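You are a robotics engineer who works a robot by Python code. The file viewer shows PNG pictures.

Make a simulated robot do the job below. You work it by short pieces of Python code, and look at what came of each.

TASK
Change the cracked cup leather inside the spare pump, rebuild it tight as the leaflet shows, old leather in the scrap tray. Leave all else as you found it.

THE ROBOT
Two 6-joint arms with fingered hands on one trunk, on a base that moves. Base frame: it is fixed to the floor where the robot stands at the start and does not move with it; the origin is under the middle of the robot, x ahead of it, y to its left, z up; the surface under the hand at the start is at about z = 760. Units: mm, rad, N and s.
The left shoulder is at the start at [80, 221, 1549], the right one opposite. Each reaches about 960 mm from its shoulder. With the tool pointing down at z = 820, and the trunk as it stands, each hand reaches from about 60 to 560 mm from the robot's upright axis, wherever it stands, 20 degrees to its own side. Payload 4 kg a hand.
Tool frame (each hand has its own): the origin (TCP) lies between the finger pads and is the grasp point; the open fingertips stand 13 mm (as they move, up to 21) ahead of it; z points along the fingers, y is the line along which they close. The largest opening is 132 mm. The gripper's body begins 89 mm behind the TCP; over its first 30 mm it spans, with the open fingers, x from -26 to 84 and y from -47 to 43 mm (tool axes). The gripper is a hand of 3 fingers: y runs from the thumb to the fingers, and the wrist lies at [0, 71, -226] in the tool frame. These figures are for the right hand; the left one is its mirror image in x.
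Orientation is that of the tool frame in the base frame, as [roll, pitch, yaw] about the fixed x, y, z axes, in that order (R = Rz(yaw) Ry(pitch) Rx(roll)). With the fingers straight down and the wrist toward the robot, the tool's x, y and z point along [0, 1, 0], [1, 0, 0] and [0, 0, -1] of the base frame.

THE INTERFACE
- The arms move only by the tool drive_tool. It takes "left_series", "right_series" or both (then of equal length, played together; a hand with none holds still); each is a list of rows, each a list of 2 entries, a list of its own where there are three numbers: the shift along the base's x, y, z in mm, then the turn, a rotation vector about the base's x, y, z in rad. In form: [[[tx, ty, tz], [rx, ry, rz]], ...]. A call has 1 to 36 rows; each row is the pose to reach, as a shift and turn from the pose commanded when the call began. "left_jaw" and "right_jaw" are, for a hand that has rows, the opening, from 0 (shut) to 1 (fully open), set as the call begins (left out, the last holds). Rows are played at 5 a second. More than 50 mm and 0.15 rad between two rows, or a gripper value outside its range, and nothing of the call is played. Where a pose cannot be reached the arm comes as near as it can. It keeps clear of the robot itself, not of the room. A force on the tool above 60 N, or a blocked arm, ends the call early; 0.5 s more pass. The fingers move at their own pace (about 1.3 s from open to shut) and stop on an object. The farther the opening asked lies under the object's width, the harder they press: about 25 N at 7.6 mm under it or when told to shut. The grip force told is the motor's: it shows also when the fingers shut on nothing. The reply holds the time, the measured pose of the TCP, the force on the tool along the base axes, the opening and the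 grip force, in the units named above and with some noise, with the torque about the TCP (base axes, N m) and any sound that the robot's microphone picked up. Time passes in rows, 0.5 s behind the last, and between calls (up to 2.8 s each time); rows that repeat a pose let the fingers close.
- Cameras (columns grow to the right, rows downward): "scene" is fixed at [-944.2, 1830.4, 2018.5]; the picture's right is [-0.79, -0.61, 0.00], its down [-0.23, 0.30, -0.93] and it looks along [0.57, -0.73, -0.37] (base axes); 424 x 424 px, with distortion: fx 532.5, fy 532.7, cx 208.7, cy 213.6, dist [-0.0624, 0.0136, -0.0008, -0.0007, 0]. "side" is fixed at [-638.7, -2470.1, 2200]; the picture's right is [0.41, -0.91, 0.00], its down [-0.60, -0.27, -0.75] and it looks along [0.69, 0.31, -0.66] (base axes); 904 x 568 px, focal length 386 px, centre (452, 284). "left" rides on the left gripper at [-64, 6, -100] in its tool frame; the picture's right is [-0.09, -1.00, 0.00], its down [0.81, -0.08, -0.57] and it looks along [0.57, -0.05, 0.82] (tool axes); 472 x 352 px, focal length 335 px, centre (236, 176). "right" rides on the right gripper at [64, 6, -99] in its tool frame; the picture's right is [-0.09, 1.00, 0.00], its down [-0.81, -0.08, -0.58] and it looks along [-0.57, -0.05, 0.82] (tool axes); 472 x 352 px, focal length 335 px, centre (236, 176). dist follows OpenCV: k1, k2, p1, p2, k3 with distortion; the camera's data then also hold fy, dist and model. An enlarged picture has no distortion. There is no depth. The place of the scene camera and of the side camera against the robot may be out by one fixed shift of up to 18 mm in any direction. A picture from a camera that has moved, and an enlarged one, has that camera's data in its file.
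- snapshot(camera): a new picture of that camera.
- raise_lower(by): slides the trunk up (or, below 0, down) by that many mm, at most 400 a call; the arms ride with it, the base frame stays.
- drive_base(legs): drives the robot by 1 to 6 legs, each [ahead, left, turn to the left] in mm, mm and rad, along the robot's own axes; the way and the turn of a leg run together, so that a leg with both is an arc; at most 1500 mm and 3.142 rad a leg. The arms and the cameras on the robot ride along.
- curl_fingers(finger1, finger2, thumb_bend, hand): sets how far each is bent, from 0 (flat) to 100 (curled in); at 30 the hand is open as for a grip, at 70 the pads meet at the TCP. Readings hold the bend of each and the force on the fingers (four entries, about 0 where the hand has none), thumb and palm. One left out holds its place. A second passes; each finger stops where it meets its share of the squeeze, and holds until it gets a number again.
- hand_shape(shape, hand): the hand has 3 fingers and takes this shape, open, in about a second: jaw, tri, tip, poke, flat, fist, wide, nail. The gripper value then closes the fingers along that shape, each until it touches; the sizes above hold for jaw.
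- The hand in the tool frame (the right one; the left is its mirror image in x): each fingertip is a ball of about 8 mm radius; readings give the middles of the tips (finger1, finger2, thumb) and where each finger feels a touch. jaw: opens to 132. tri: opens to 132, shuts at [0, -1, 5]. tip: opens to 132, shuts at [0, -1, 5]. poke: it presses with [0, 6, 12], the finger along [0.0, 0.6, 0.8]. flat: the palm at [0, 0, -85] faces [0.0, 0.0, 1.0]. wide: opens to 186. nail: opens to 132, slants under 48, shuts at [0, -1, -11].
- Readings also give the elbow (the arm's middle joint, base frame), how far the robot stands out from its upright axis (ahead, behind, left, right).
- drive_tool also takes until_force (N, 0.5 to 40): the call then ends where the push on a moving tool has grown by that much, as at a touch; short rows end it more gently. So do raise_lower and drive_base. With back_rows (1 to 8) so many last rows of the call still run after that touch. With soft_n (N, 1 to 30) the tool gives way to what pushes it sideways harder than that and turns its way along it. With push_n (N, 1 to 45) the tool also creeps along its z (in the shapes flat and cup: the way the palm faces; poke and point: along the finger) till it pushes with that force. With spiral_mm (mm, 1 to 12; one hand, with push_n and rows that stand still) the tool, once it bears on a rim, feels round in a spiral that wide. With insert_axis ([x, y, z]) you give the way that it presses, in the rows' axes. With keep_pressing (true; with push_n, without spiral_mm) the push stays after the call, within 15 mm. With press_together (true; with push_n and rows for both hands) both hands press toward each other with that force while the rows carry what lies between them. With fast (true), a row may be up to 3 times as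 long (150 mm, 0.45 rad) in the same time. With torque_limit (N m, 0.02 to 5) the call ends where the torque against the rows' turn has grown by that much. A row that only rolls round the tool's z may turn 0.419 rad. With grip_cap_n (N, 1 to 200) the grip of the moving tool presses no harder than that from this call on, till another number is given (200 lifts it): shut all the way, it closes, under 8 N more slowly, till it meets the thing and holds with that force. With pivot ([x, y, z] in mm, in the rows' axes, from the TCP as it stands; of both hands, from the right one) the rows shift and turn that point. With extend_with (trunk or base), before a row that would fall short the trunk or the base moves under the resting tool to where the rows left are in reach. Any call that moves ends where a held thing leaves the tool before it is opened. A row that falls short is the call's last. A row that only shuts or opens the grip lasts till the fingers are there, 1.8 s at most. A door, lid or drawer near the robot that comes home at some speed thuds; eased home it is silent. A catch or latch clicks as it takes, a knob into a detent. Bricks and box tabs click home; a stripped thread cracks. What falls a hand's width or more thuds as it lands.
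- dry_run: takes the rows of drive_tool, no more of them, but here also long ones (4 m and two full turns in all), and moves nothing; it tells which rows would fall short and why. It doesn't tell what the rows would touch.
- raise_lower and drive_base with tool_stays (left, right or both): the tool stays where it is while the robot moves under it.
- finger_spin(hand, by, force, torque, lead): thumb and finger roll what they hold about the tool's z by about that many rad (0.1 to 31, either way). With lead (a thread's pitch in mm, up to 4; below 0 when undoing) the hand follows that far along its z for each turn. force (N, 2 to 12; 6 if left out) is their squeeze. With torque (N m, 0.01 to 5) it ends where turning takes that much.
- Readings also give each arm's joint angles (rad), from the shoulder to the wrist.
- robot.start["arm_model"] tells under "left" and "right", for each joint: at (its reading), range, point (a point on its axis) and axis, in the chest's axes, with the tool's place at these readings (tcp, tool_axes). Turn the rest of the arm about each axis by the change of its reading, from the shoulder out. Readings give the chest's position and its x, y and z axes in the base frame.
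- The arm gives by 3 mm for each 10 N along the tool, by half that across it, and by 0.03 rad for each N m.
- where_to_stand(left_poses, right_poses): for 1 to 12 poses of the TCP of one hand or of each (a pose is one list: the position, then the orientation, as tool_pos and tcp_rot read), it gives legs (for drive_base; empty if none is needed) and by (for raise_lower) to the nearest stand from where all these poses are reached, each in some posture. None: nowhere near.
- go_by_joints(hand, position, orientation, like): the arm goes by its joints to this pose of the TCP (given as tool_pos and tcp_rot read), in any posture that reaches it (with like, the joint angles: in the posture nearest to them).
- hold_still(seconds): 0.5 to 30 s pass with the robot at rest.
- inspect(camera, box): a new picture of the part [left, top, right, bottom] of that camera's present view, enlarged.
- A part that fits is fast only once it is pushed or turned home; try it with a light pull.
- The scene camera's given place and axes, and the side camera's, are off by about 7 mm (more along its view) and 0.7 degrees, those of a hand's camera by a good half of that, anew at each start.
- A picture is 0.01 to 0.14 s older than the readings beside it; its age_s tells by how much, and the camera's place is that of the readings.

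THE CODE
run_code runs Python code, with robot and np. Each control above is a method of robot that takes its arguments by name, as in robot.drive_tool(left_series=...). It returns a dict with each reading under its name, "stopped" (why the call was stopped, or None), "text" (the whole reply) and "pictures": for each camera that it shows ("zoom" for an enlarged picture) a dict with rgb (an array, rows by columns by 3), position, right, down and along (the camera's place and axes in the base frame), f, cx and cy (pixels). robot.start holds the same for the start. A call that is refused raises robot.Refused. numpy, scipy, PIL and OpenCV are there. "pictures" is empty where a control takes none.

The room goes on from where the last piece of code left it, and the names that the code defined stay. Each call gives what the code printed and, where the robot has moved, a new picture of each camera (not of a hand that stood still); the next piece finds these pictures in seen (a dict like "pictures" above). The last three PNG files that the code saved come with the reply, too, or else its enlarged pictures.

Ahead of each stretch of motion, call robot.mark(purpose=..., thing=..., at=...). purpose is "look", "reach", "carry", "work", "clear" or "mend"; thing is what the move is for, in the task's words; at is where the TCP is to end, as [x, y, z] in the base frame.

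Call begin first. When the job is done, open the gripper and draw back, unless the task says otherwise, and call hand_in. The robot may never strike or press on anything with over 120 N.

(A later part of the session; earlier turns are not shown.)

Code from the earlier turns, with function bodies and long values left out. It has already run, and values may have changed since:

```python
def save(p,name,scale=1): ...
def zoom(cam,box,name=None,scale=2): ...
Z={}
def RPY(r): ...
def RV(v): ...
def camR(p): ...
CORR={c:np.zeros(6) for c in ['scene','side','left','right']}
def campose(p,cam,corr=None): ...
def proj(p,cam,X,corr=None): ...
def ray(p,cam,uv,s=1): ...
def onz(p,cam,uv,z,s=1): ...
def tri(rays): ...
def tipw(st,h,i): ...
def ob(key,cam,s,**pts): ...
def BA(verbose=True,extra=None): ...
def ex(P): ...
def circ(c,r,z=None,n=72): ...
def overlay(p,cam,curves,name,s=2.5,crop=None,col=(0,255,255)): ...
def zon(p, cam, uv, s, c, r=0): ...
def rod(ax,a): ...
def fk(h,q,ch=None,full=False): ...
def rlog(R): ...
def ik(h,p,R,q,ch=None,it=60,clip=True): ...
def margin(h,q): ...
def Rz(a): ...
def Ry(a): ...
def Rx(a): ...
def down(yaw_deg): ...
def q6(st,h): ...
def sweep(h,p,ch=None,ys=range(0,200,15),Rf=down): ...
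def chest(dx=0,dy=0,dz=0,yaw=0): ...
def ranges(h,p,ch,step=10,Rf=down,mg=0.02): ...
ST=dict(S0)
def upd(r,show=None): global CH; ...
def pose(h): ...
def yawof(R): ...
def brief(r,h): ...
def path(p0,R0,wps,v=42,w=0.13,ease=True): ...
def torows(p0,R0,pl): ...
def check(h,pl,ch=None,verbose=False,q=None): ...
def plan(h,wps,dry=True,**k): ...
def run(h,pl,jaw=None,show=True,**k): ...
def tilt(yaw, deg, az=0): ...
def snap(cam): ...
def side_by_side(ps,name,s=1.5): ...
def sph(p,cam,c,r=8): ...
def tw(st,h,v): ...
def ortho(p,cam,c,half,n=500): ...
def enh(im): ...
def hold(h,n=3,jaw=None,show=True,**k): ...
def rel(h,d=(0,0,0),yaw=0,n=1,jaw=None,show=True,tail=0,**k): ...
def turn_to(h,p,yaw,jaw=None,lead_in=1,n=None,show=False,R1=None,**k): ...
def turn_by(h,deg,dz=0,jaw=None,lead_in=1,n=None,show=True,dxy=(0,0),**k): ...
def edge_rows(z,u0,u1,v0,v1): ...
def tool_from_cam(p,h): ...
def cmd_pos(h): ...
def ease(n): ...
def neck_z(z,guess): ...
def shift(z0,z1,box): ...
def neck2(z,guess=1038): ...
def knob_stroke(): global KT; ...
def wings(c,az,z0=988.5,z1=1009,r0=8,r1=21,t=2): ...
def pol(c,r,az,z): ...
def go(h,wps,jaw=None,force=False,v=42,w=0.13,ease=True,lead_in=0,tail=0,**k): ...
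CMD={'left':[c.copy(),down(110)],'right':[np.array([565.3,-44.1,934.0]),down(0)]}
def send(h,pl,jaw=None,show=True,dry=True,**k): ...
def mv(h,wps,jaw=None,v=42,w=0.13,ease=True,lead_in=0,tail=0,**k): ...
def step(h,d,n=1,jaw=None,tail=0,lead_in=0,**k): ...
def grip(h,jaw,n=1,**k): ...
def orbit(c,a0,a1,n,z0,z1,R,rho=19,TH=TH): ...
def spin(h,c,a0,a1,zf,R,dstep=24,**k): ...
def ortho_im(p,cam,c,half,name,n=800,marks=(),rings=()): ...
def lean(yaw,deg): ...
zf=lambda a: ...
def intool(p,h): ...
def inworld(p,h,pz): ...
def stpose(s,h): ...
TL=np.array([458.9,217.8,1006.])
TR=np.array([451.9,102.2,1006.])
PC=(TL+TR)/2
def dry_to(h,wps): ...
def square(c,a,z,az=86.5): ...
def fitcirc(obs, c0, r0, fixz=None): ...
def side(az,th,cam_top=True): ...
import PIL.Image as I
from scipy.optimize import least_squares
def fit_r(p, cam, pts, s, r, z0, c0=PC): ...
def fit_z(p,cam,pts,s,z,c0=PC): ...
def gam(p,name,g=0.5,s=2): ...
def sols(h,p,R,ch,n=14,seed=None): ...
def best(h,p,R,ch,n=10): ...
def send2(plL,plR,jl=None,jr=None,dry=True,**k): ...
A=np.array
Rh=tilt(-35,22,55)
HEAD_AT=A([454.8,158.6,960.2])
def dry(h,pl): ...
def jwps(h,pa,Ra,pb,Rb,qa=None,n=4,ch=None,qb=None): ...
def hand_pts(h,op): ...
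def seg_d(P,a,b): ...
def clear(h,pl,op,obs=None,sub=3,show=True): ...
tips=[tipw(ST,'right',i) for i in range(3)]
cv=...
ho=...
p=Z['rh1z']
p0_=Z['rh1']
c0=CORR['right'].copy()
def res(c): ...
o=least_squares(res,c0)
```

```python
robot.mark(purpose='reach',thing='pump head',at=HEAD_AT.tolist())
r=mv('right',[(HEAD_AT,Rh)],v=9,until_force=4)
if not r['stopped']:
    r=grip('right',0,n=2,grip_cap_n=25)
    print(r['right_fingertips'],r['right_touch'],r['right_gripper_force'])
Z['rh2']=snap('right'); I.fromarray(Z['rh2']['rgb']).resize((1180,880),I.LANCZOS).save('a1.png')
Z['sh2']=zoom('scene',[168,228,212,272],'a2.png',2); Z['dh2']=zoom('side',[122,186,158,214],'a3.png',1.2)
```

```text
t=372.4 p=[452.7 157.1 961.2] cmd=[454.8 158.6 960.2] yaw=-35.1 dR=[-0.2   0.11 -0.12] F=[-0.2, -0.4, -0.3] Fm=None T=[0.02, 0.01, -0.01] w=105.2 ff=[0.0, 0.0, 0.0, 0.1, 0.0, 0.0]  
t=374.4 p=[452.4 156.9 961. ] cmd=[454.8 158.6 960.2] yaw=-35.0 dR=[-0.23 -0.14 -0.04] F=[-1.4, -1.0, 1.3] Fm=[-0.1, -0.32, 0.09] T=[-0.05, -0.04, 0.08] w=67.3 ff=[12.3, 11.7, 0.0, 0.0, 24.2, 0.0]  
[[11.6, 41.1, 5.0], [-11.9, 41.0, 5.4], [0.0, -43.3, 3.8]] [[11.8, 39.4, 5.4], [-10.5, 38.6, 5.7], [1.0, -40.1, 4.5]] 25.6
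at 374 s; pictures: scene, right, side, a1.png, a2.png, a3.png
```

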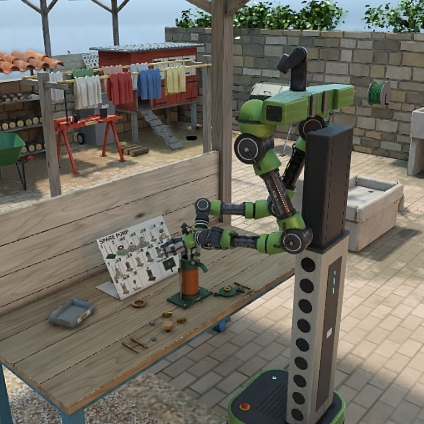

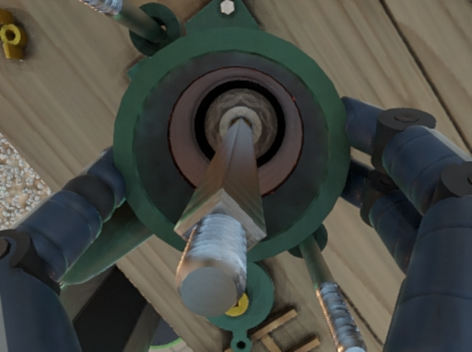

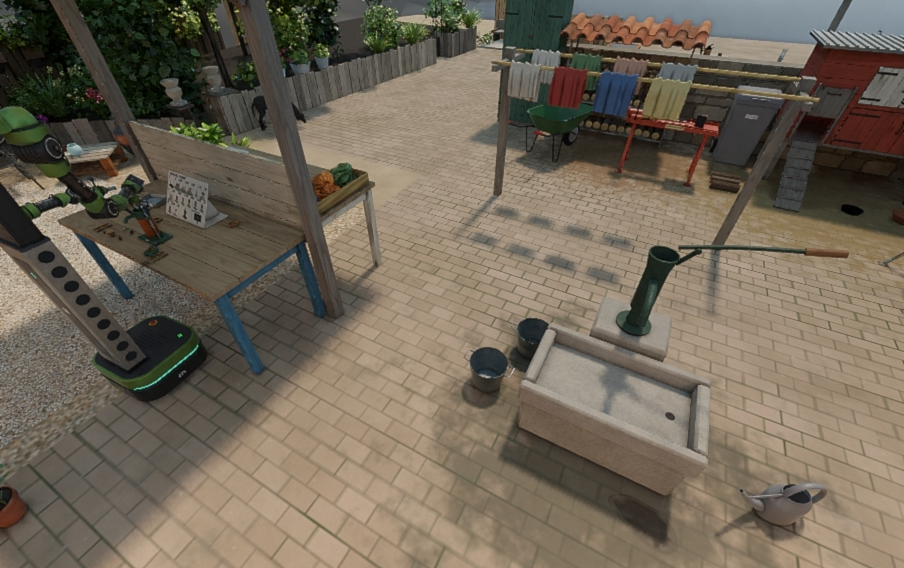

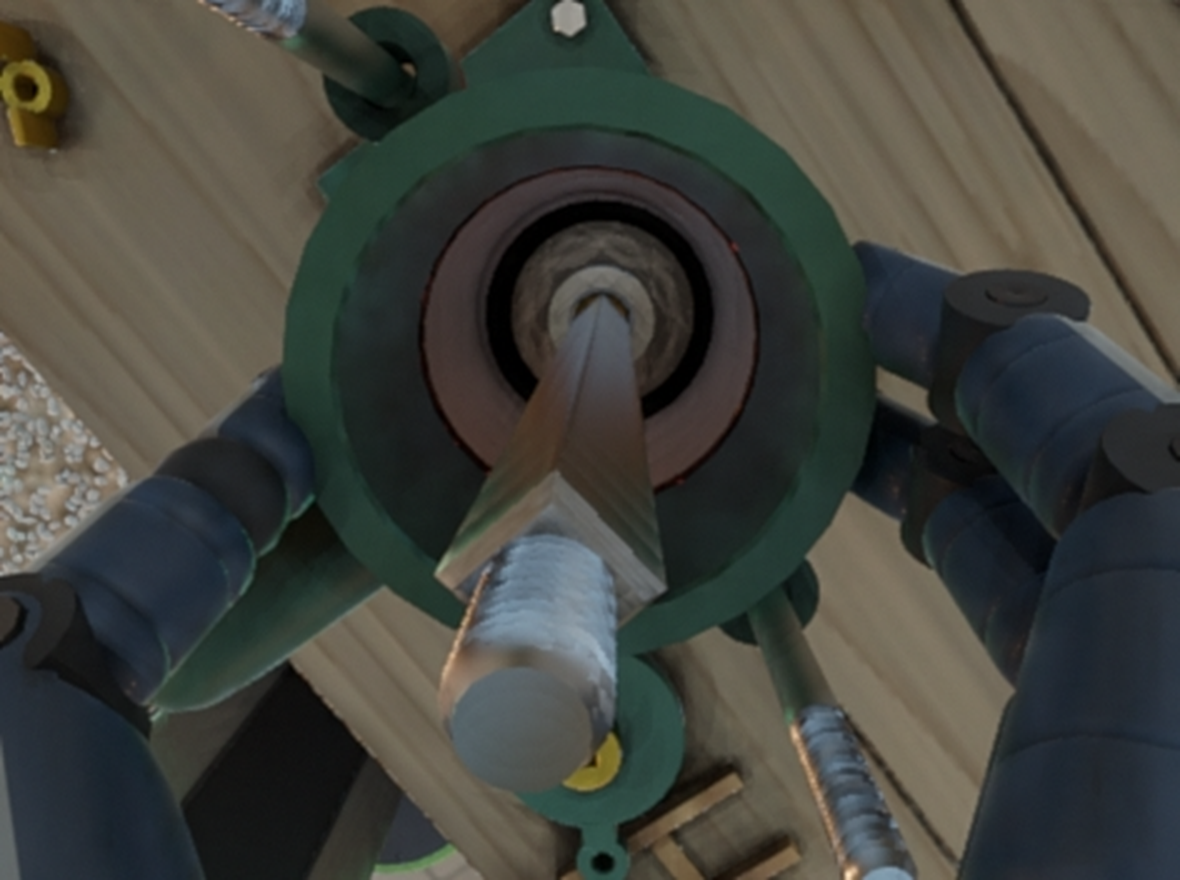

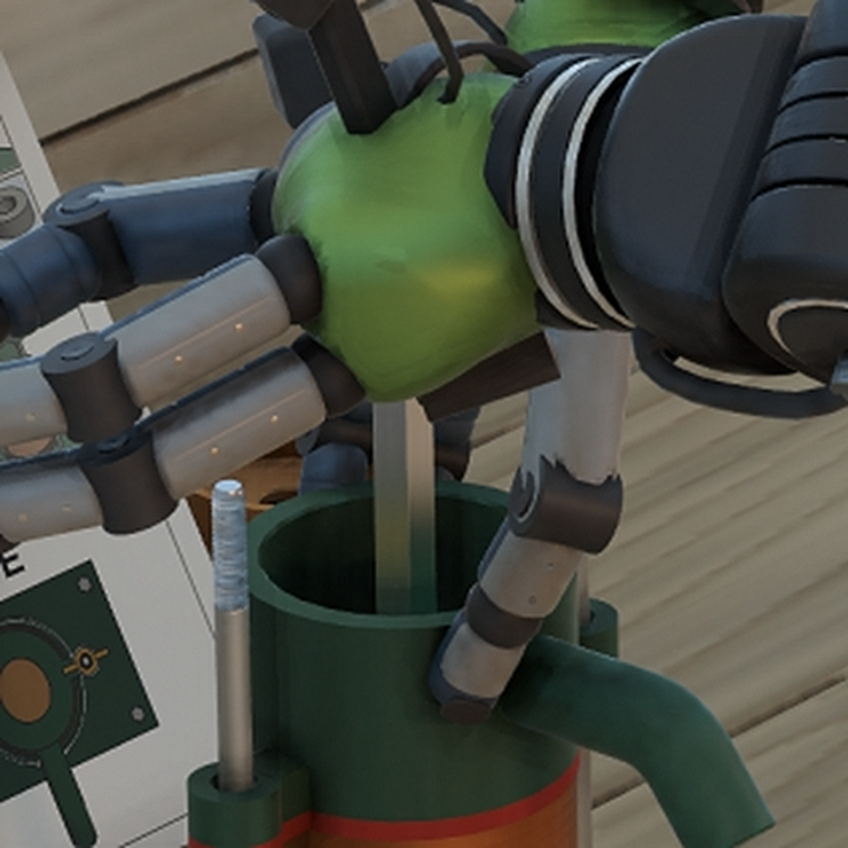

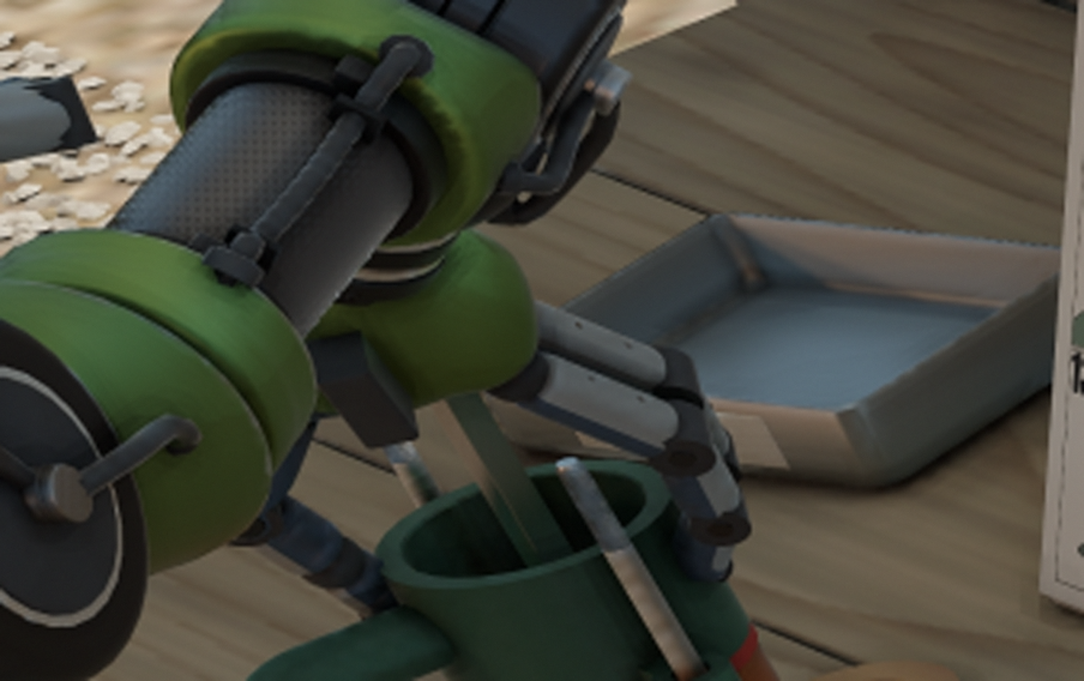

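```python
robot.mark(purpose='carry',thing='pump head',at=(HEAD_AT+A([0,0,150])).tolist())
r=step('right',[0,0,12],n=3,tail=2)
print(r['right_fingertips'],r['right_touch'])
Z['rh3']=snap('right'); I.fromarray(Z['rh3']['rgb']).resize((1180,880),I.LANCZOS).save('a1.png')
Z['sh3']=zoom('scene',[168,238,212,282],'a2.png',2); Z['dh3']=zoom('side',[122,196,158,224],'a3.png',1.2)
```

```text
t=375.7 p=[452.9 156.9 973. ] cmd=[454.8 158.6 972.2] yaw=-34.9 dR=[-0.22 -0.21  0.06] F=[-1.4, -0.5, -8.0] Fm=[-1.71, -0.28, -8.41] T=[-0.05, -0.08, 0.08] w=67.2 ff=[12.6, 11.8, 0.0, 0.0, 25.5, 0.1]  
[[11.6, 41.1, 5.0], [-11.9, 41.0, 5.4], [0.0, -43.3, 3.8]] [[11.0, 38.7, 4.7], [-11.0, 38.1, 5.0], [1.4, -39.5, 3.9]]
at 376 s; pictures: scene, right, side, a1.png, a2.png, a3.png
```

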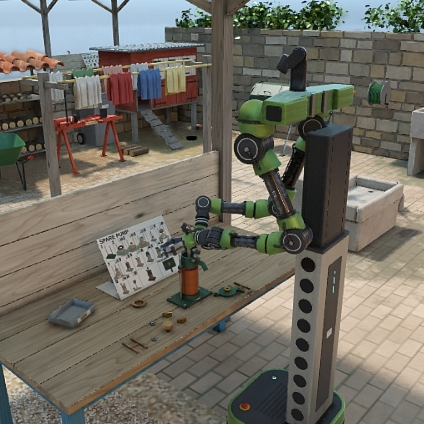

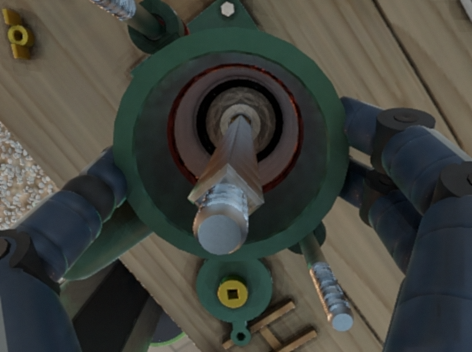

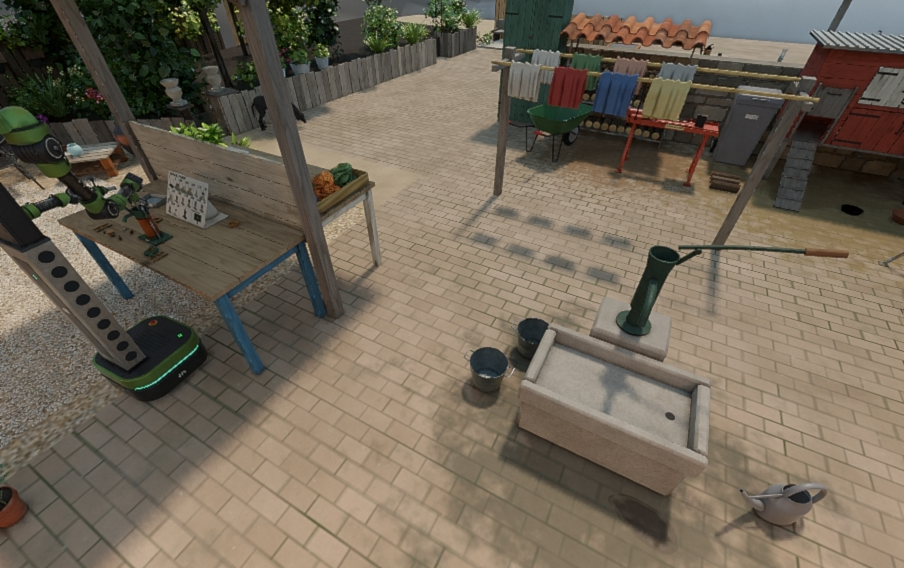

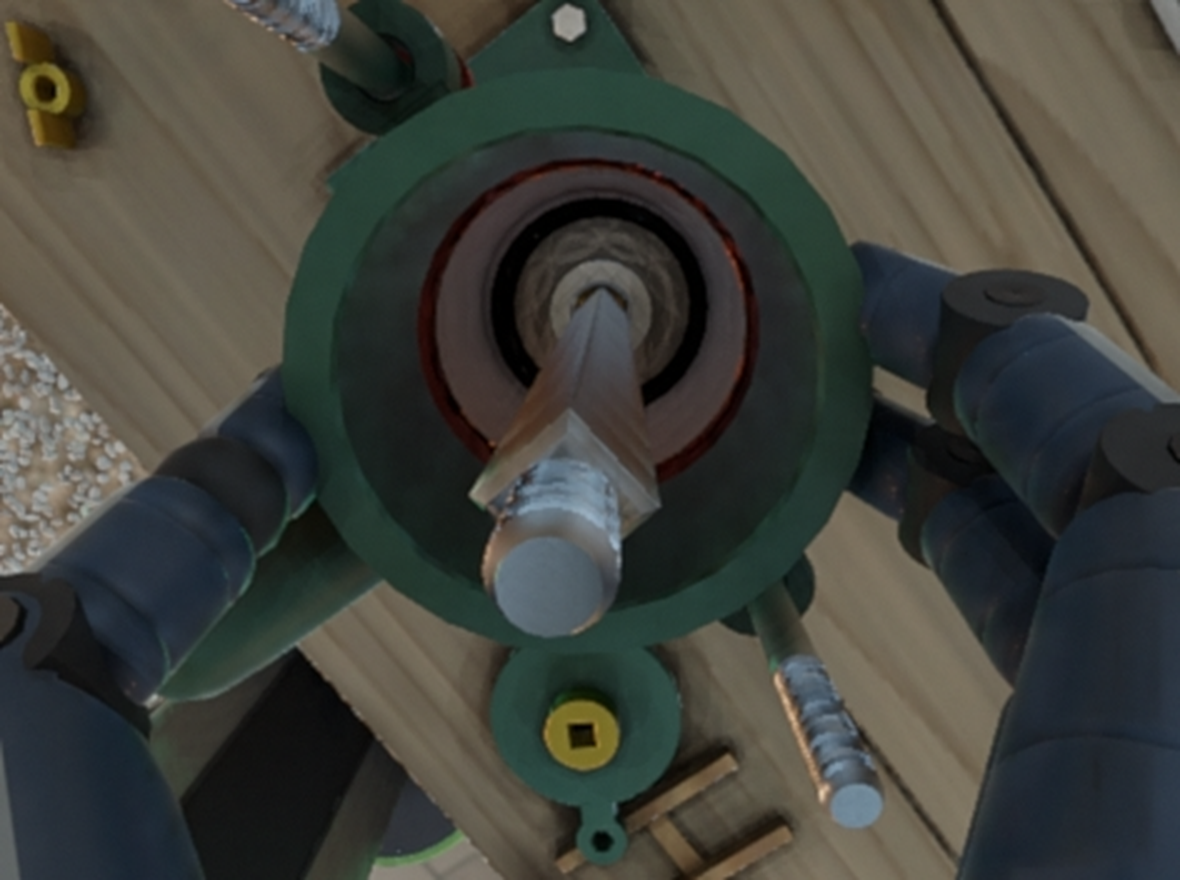

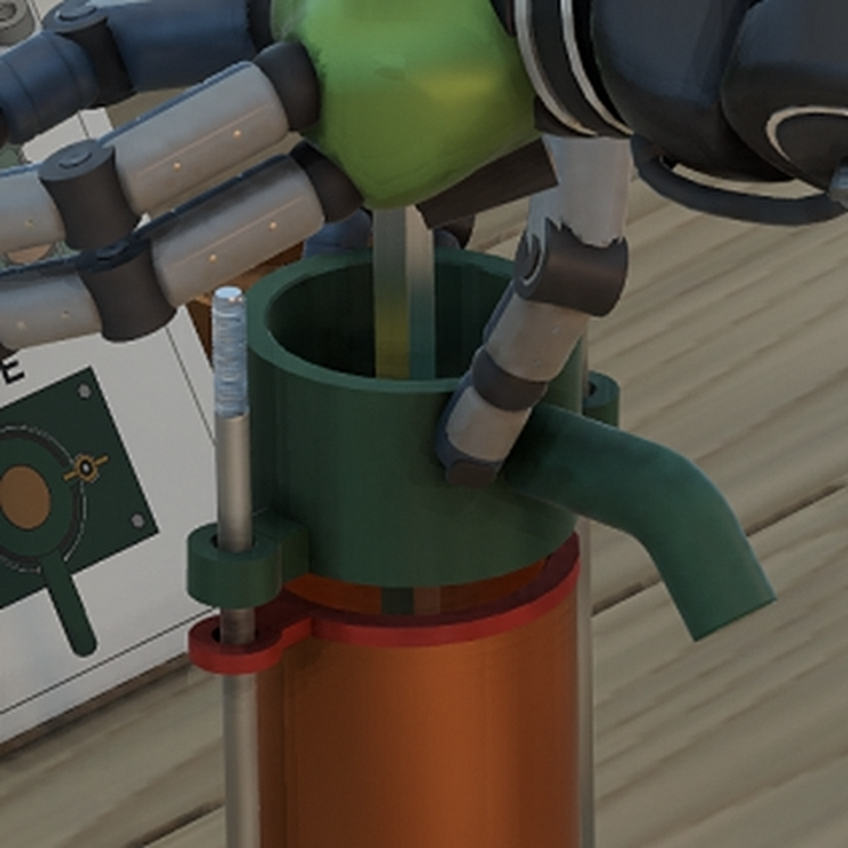

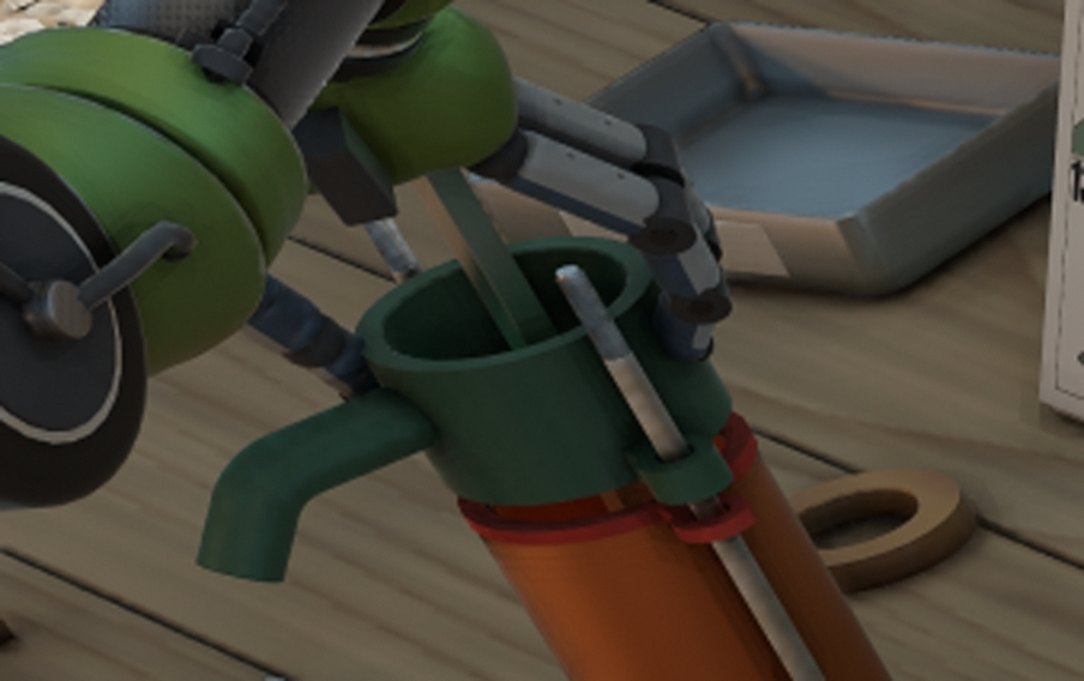

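```python
p0,R0=CMD['right']; p0=p0.copy()
pl=[(p0+A([-0.9,-0.3,0])*min(1,(i+1)/3)+A([0,0,5.0*(i+1)]),R0) for i in range(17)]
r=send('right',pl,until_force=5)
print(r['right_fingertips'],r['right_touch'])
Z['rh4']=snap('right'); I.fromarray(Z['rh4']['rgb']).resize((1180,880),I.LANCZOS).save('a1.png')
Z['sh4']=zoom('scene',[168,222,212,266],'a2.png',2); Z['dh4']=zoom('side',[118,186,154,214],'a3.png',1.2)
```

```text
t=379.6 p=[ 452.1  157.9 1059.5] cmd=[ 453.9  158.3 1057.2] yaw=-35.0 dR=[-0.29 -0.22 -0.02] F=[0.1, 0.4, -8.6] Fm=None T=[-0.02, -0.17, 0.0] w=67.1 ff=[13.4, 11.9, 0.0, 0.0, 24.4, 0.0]  
[[11.6, 41.1, 5.0], [-11.9, 41.0, 5.4], [0.0, -43.3, 3.8]] [[11.1, 38.5, 5.0], [-11.3, 38.2, 5.4], [0.6, -40.3, 4.5]]
at 380 s; pictures: scene, right, side, a1.png, a2.png, a3.png
```

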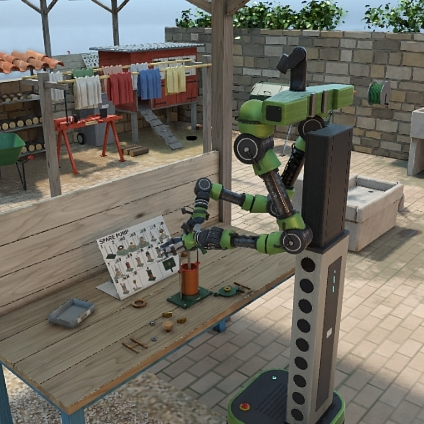

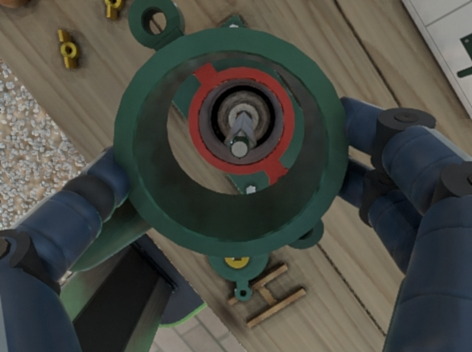

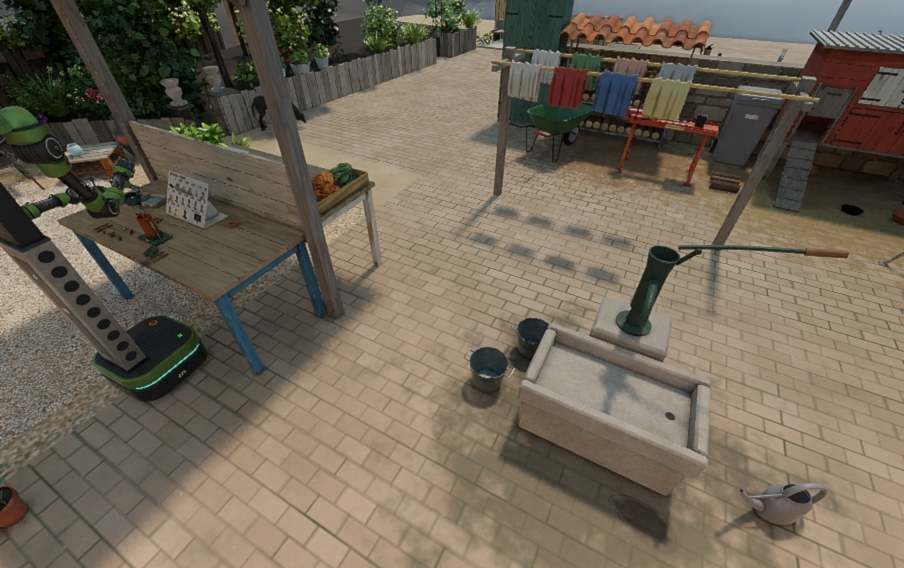

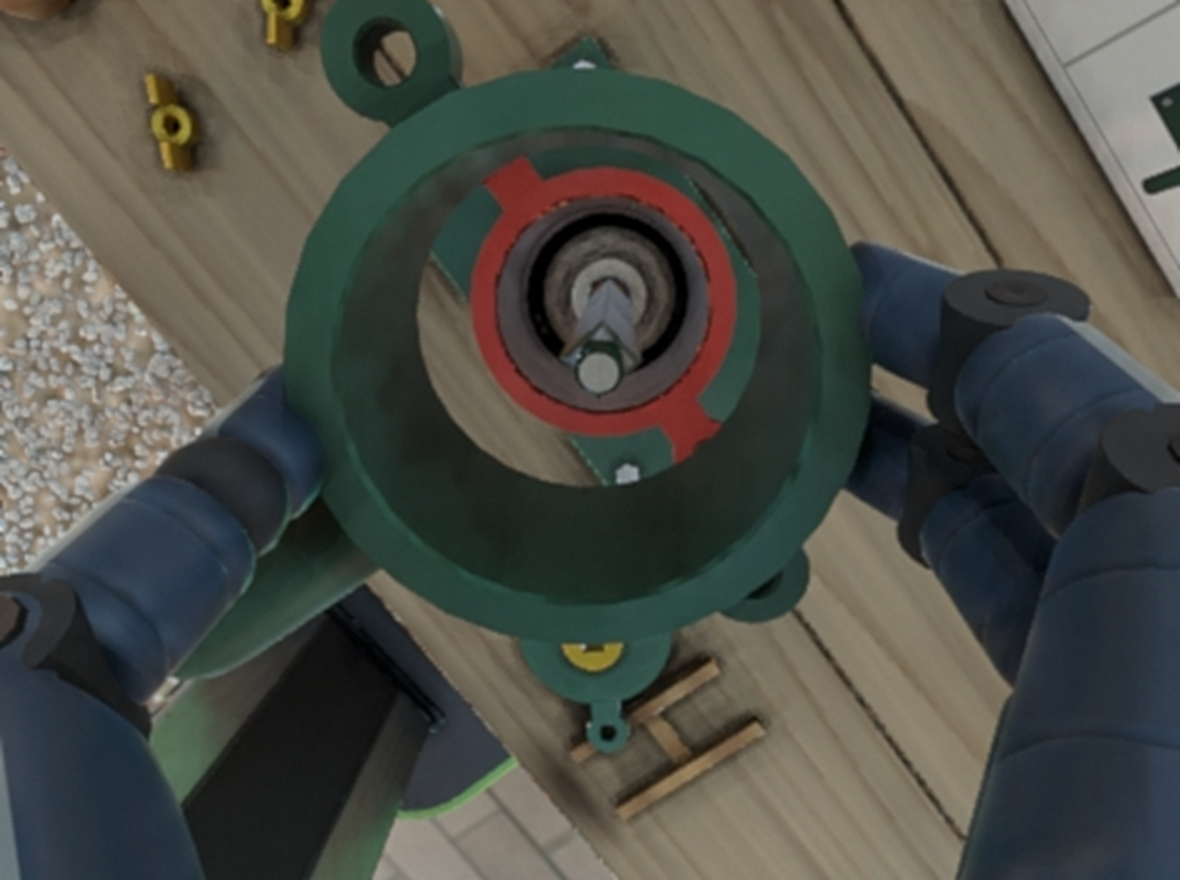

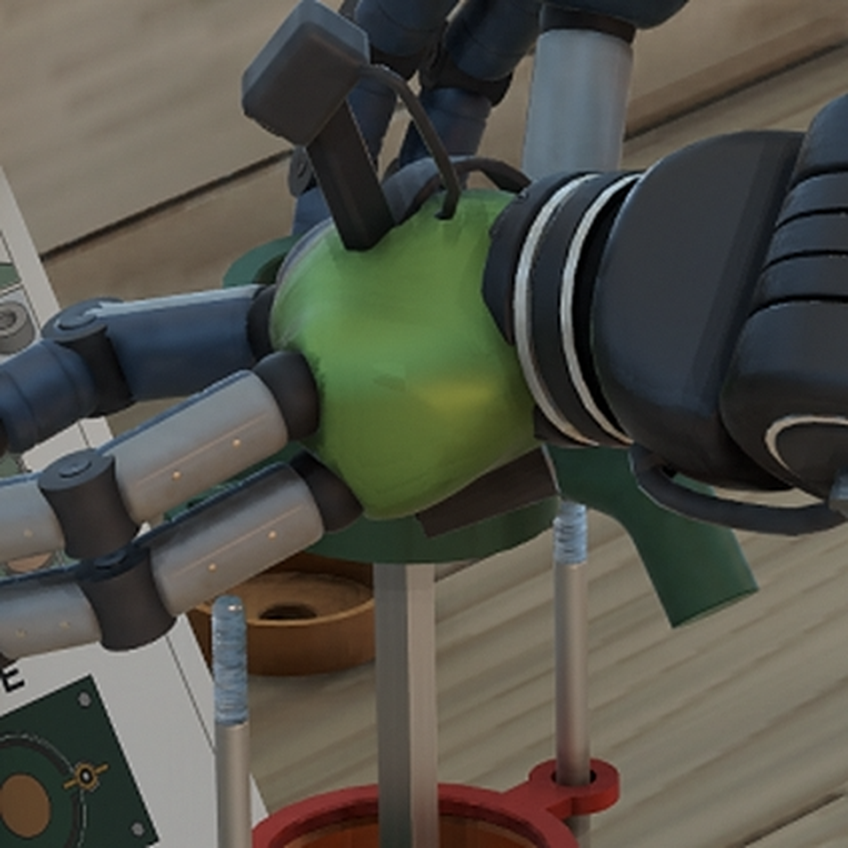

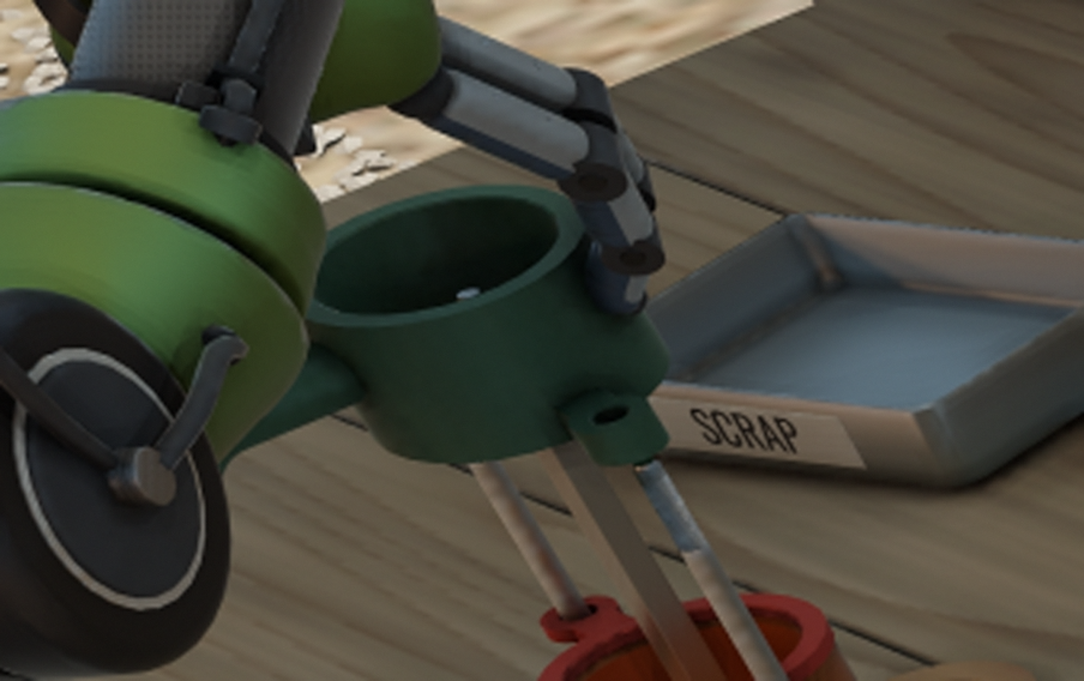

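```python
HEAD_OFF=[CMD['right'][0].copy(),CMD['right'][1].copy()]
def rz(deg): return rod([0,0,1],np.radians(deg))
p0,R0=CMD['right']; p0=p0.copy()
SH=A([455,-290,802.5]); RS=rz(-57)@Rh
wp=[(p0+A([0,0,50]),Rh),(p0+A([6,-25,60]),rz(-2)@Rh),(A([478,20,1090]),rz(-16)@Rh),(A([480,-150,970]),rz(-38)@Rh),(SH+A([0,5,60]),rz(-56)@Rh),(SH+A([0,0,22]),RS)]
pl=path(p0,R0,wp,v=28)
qs=check('right',pl); print(dry('right',pl))
for i,(p,R) in enumerate(pl): print(i,p,qs[i][4].round(2))
```

```text
rows 25 worst margin 0.131 end q [ 0.45 -0.08  1.35  0.81 -1.35  0.8 ]
ok
0 [ 453.9   158.3  1063.97] -1.76
1 [ 453.9   158.3  1084.29] -1.8
2 [ 454.49  156.   1110.45] -1.84
3 [ 460.41  130.8  1117.18] -1.88
4 [ 465.86  104.42 1114.58] -1.88
5 [ 470.98   78.45 1108.9 ] -1.87
6 [ 475.17   52.79 1101.3 ] -1.86
7 [ 477.72   27.28 1092.59] -1.85
8 [ 478.38    2.12 1082.6 ] -1.83
9 [ 478.83  -21.69 1069.73] -1.81
10 [ 479.2   -44.27 1054.79] -1.78
11 [ 479.49  -65.92 1038.5 ] -1.75
12 [ 479.72  -86.95 1021.44] -1.72
13 [ 479.87 -107.73 1004.07] -1.69
14 [ 479.97 -128.6   986.79] -1.66
15 [ 480.   -149.9   970.07] -1.62
16 [ 478.51 -172.34  955.  ] -1.6
17 [ 474.95 -195.47  941.38] -1.59
18 [ 470.25 -218.56  928.02] -1.57
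19 [ 464.99 -241.04  913.85] -1.56
20 [ 459.81 -261.99  897.53] -1.53
21 [ 455.83 -279.08  877.03] -1.48
22 [ 455.   -287.3   851.43] -1.41
23 [ 455.   -289.74  831.27] -1.37
24 [ 455.  -290.   824.5] -1.35
at 380 s; pictures: scene, side
```

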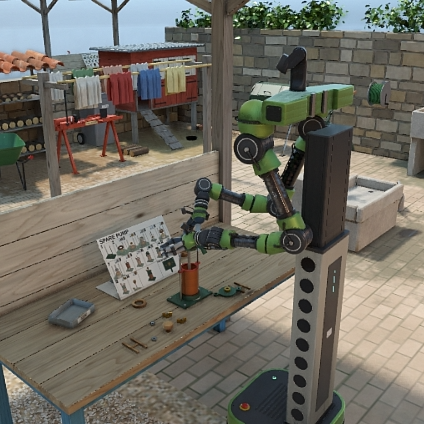

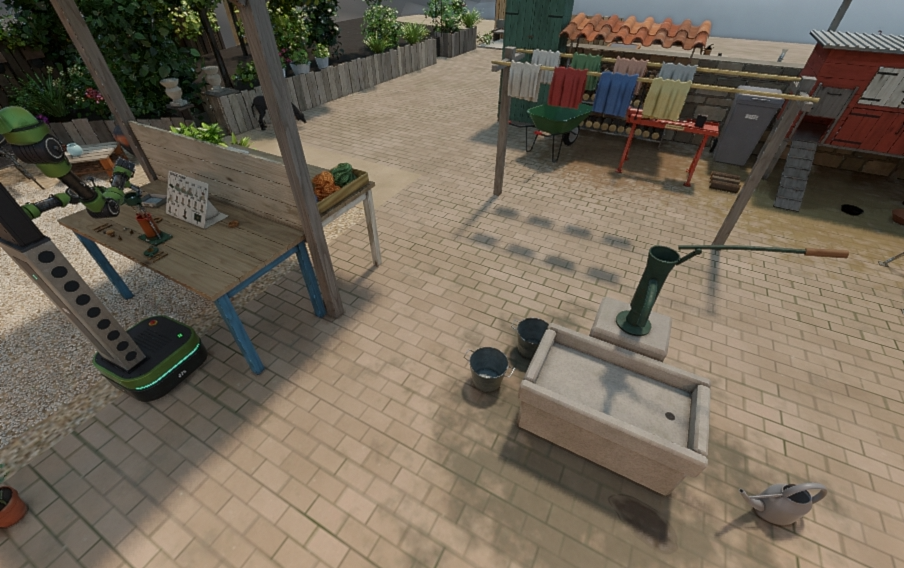

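```python
robot.mark(purpose='carry',thing='pump head',at=SH.tolist())
r=send('right',pl)
print(r['right_fingertips'],r['right_touch'])
Z['rh5']=snap('right'); I.fromarray(Z['rh5']['rgb']).resize((1180,880),I.LANCZOS).save('a1.png')
uv=proj(snap('side'),'side',SH); print(uv)
Z['dh5']=zoom('side',[uv[0]-22,uv[1]-16,uv[0]+22,uv[1]+16],'a3.png',1.2)
```

```text
t=385.7 p=[ 456.  -292.6  822.8] cmd=[ 455.  -290.   824.5] yaw=-92.1 dR=[-0.14  0.06 -0.06] F=[-0.4, -1.1, -8.1] Fm=None T=[-0.16, 0.01, 0.0] w=66.8 ff=[13.0, 11.8, 0.1, 0.0, 23.9, 0.1]  
[[11.6, 41.1, 5.0], [-11.9, 41.0, 5.4], [0.0, -43.3, 3.8]] [[11.5, 38.9, 5.6], [-10.3, 38.0, 5.4], [0.8, -39.7, 3.7]]
[201.89 249.8 ]
at 386 s; pictures: scene, right, side, a1.png, a3.png
```

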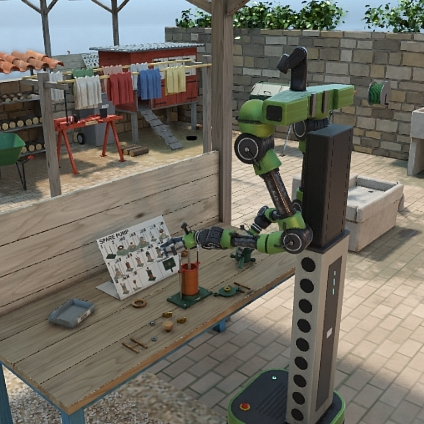

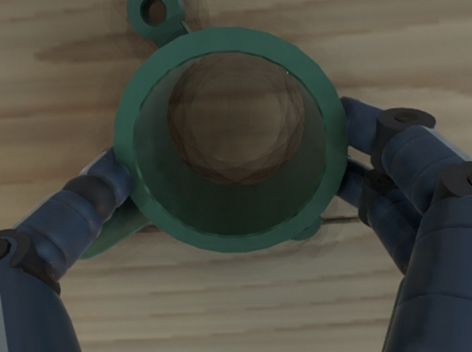

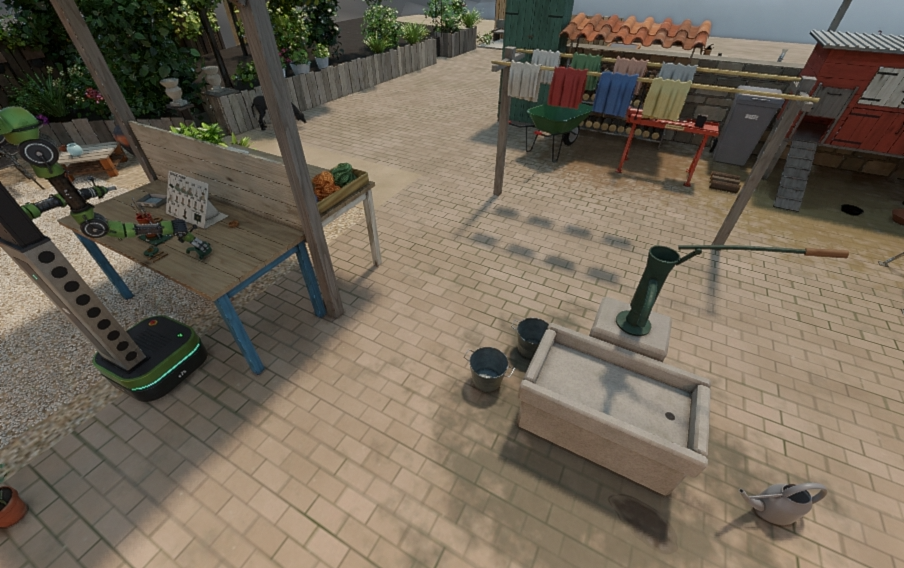

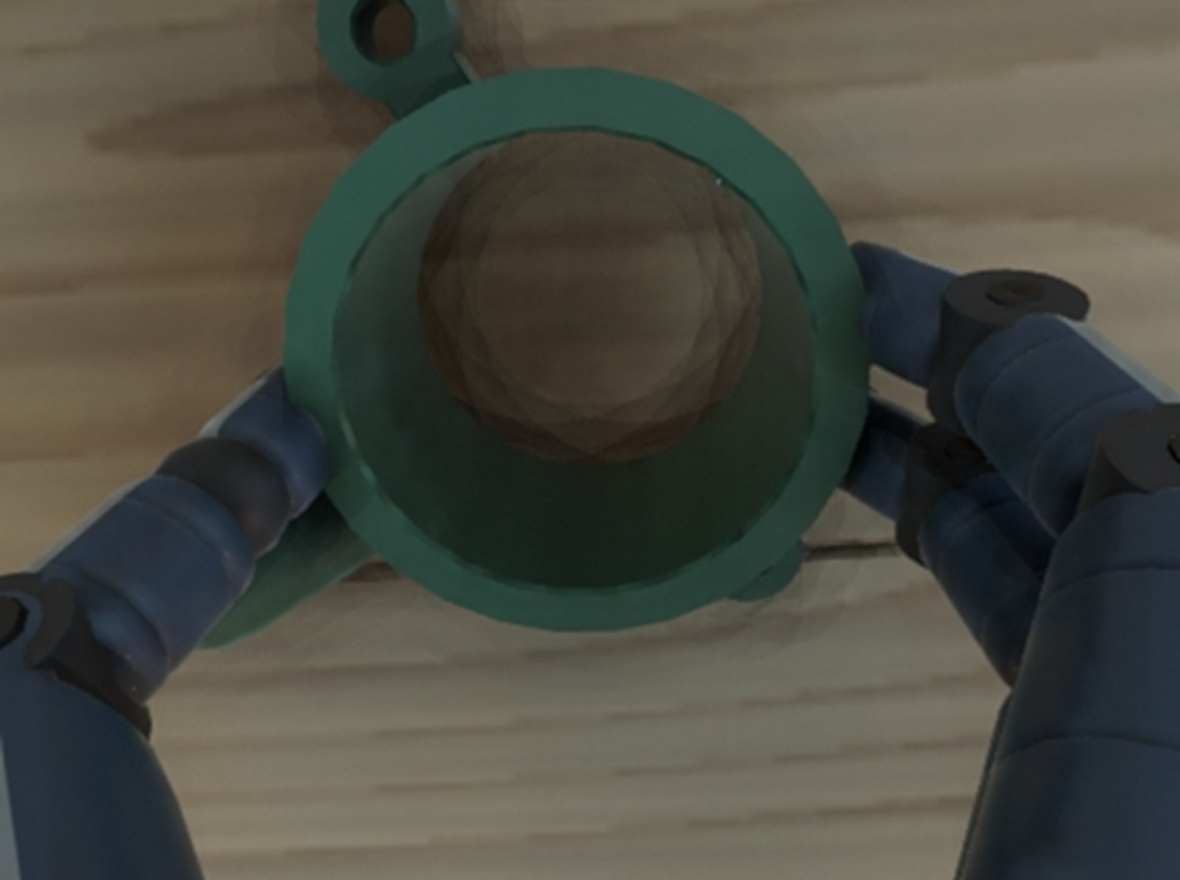

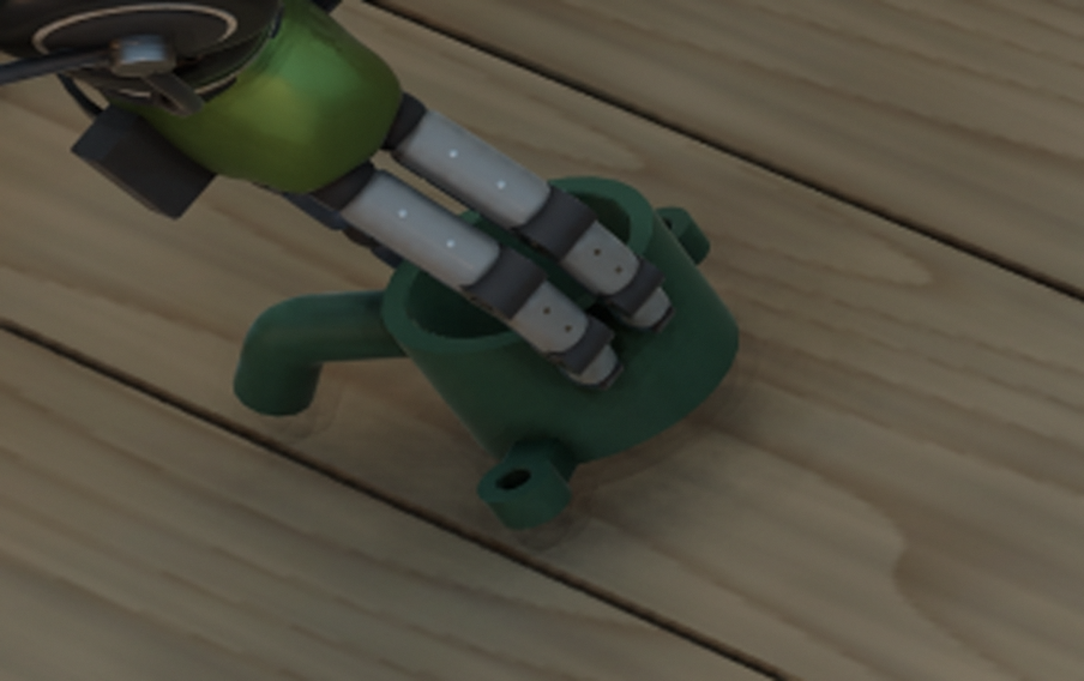

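```python
r=step('right',[0,0,-24],n=12,until_force=9)
print(r['right_fingertips'],r['right_touch'])
Z['rh6']=snap('right'); I.fromarray(Z['rh6']['rgb']).resize((1180,880),I.LANCZOS).save('a1.png')
Z['dh6']=zoom('side',[uv[0]-22,uv[1]-16,uv[0]+22,uv[1]+16],'a3.png',1.2)
```

```text
t=388.5 p=[ 454.9 -292.   803.6] cmd=[ 455.  -290.   800.5] yaw=-92.1 dR=[ 0.15  0.39 -0.06] F=[1.1, -0.4, 1.0] Fm=None T=[0.02, 0.15, 0.0] w=66.6 ff=[13.3, 13.4, 0.1, 0.1, 24.2, 0.0]  
[[11.6, 41.1, 5.0], [-12.0, 40.0, 4.9], [0.0, -43.3, 3.8]] [[11.3, 39.1, 4.9], [-11.3, 37.1, 4.3], [1.7, -40.7, 4.2]]
at 389 s; pictures: scene, right, side, a1.png, a3.png
```

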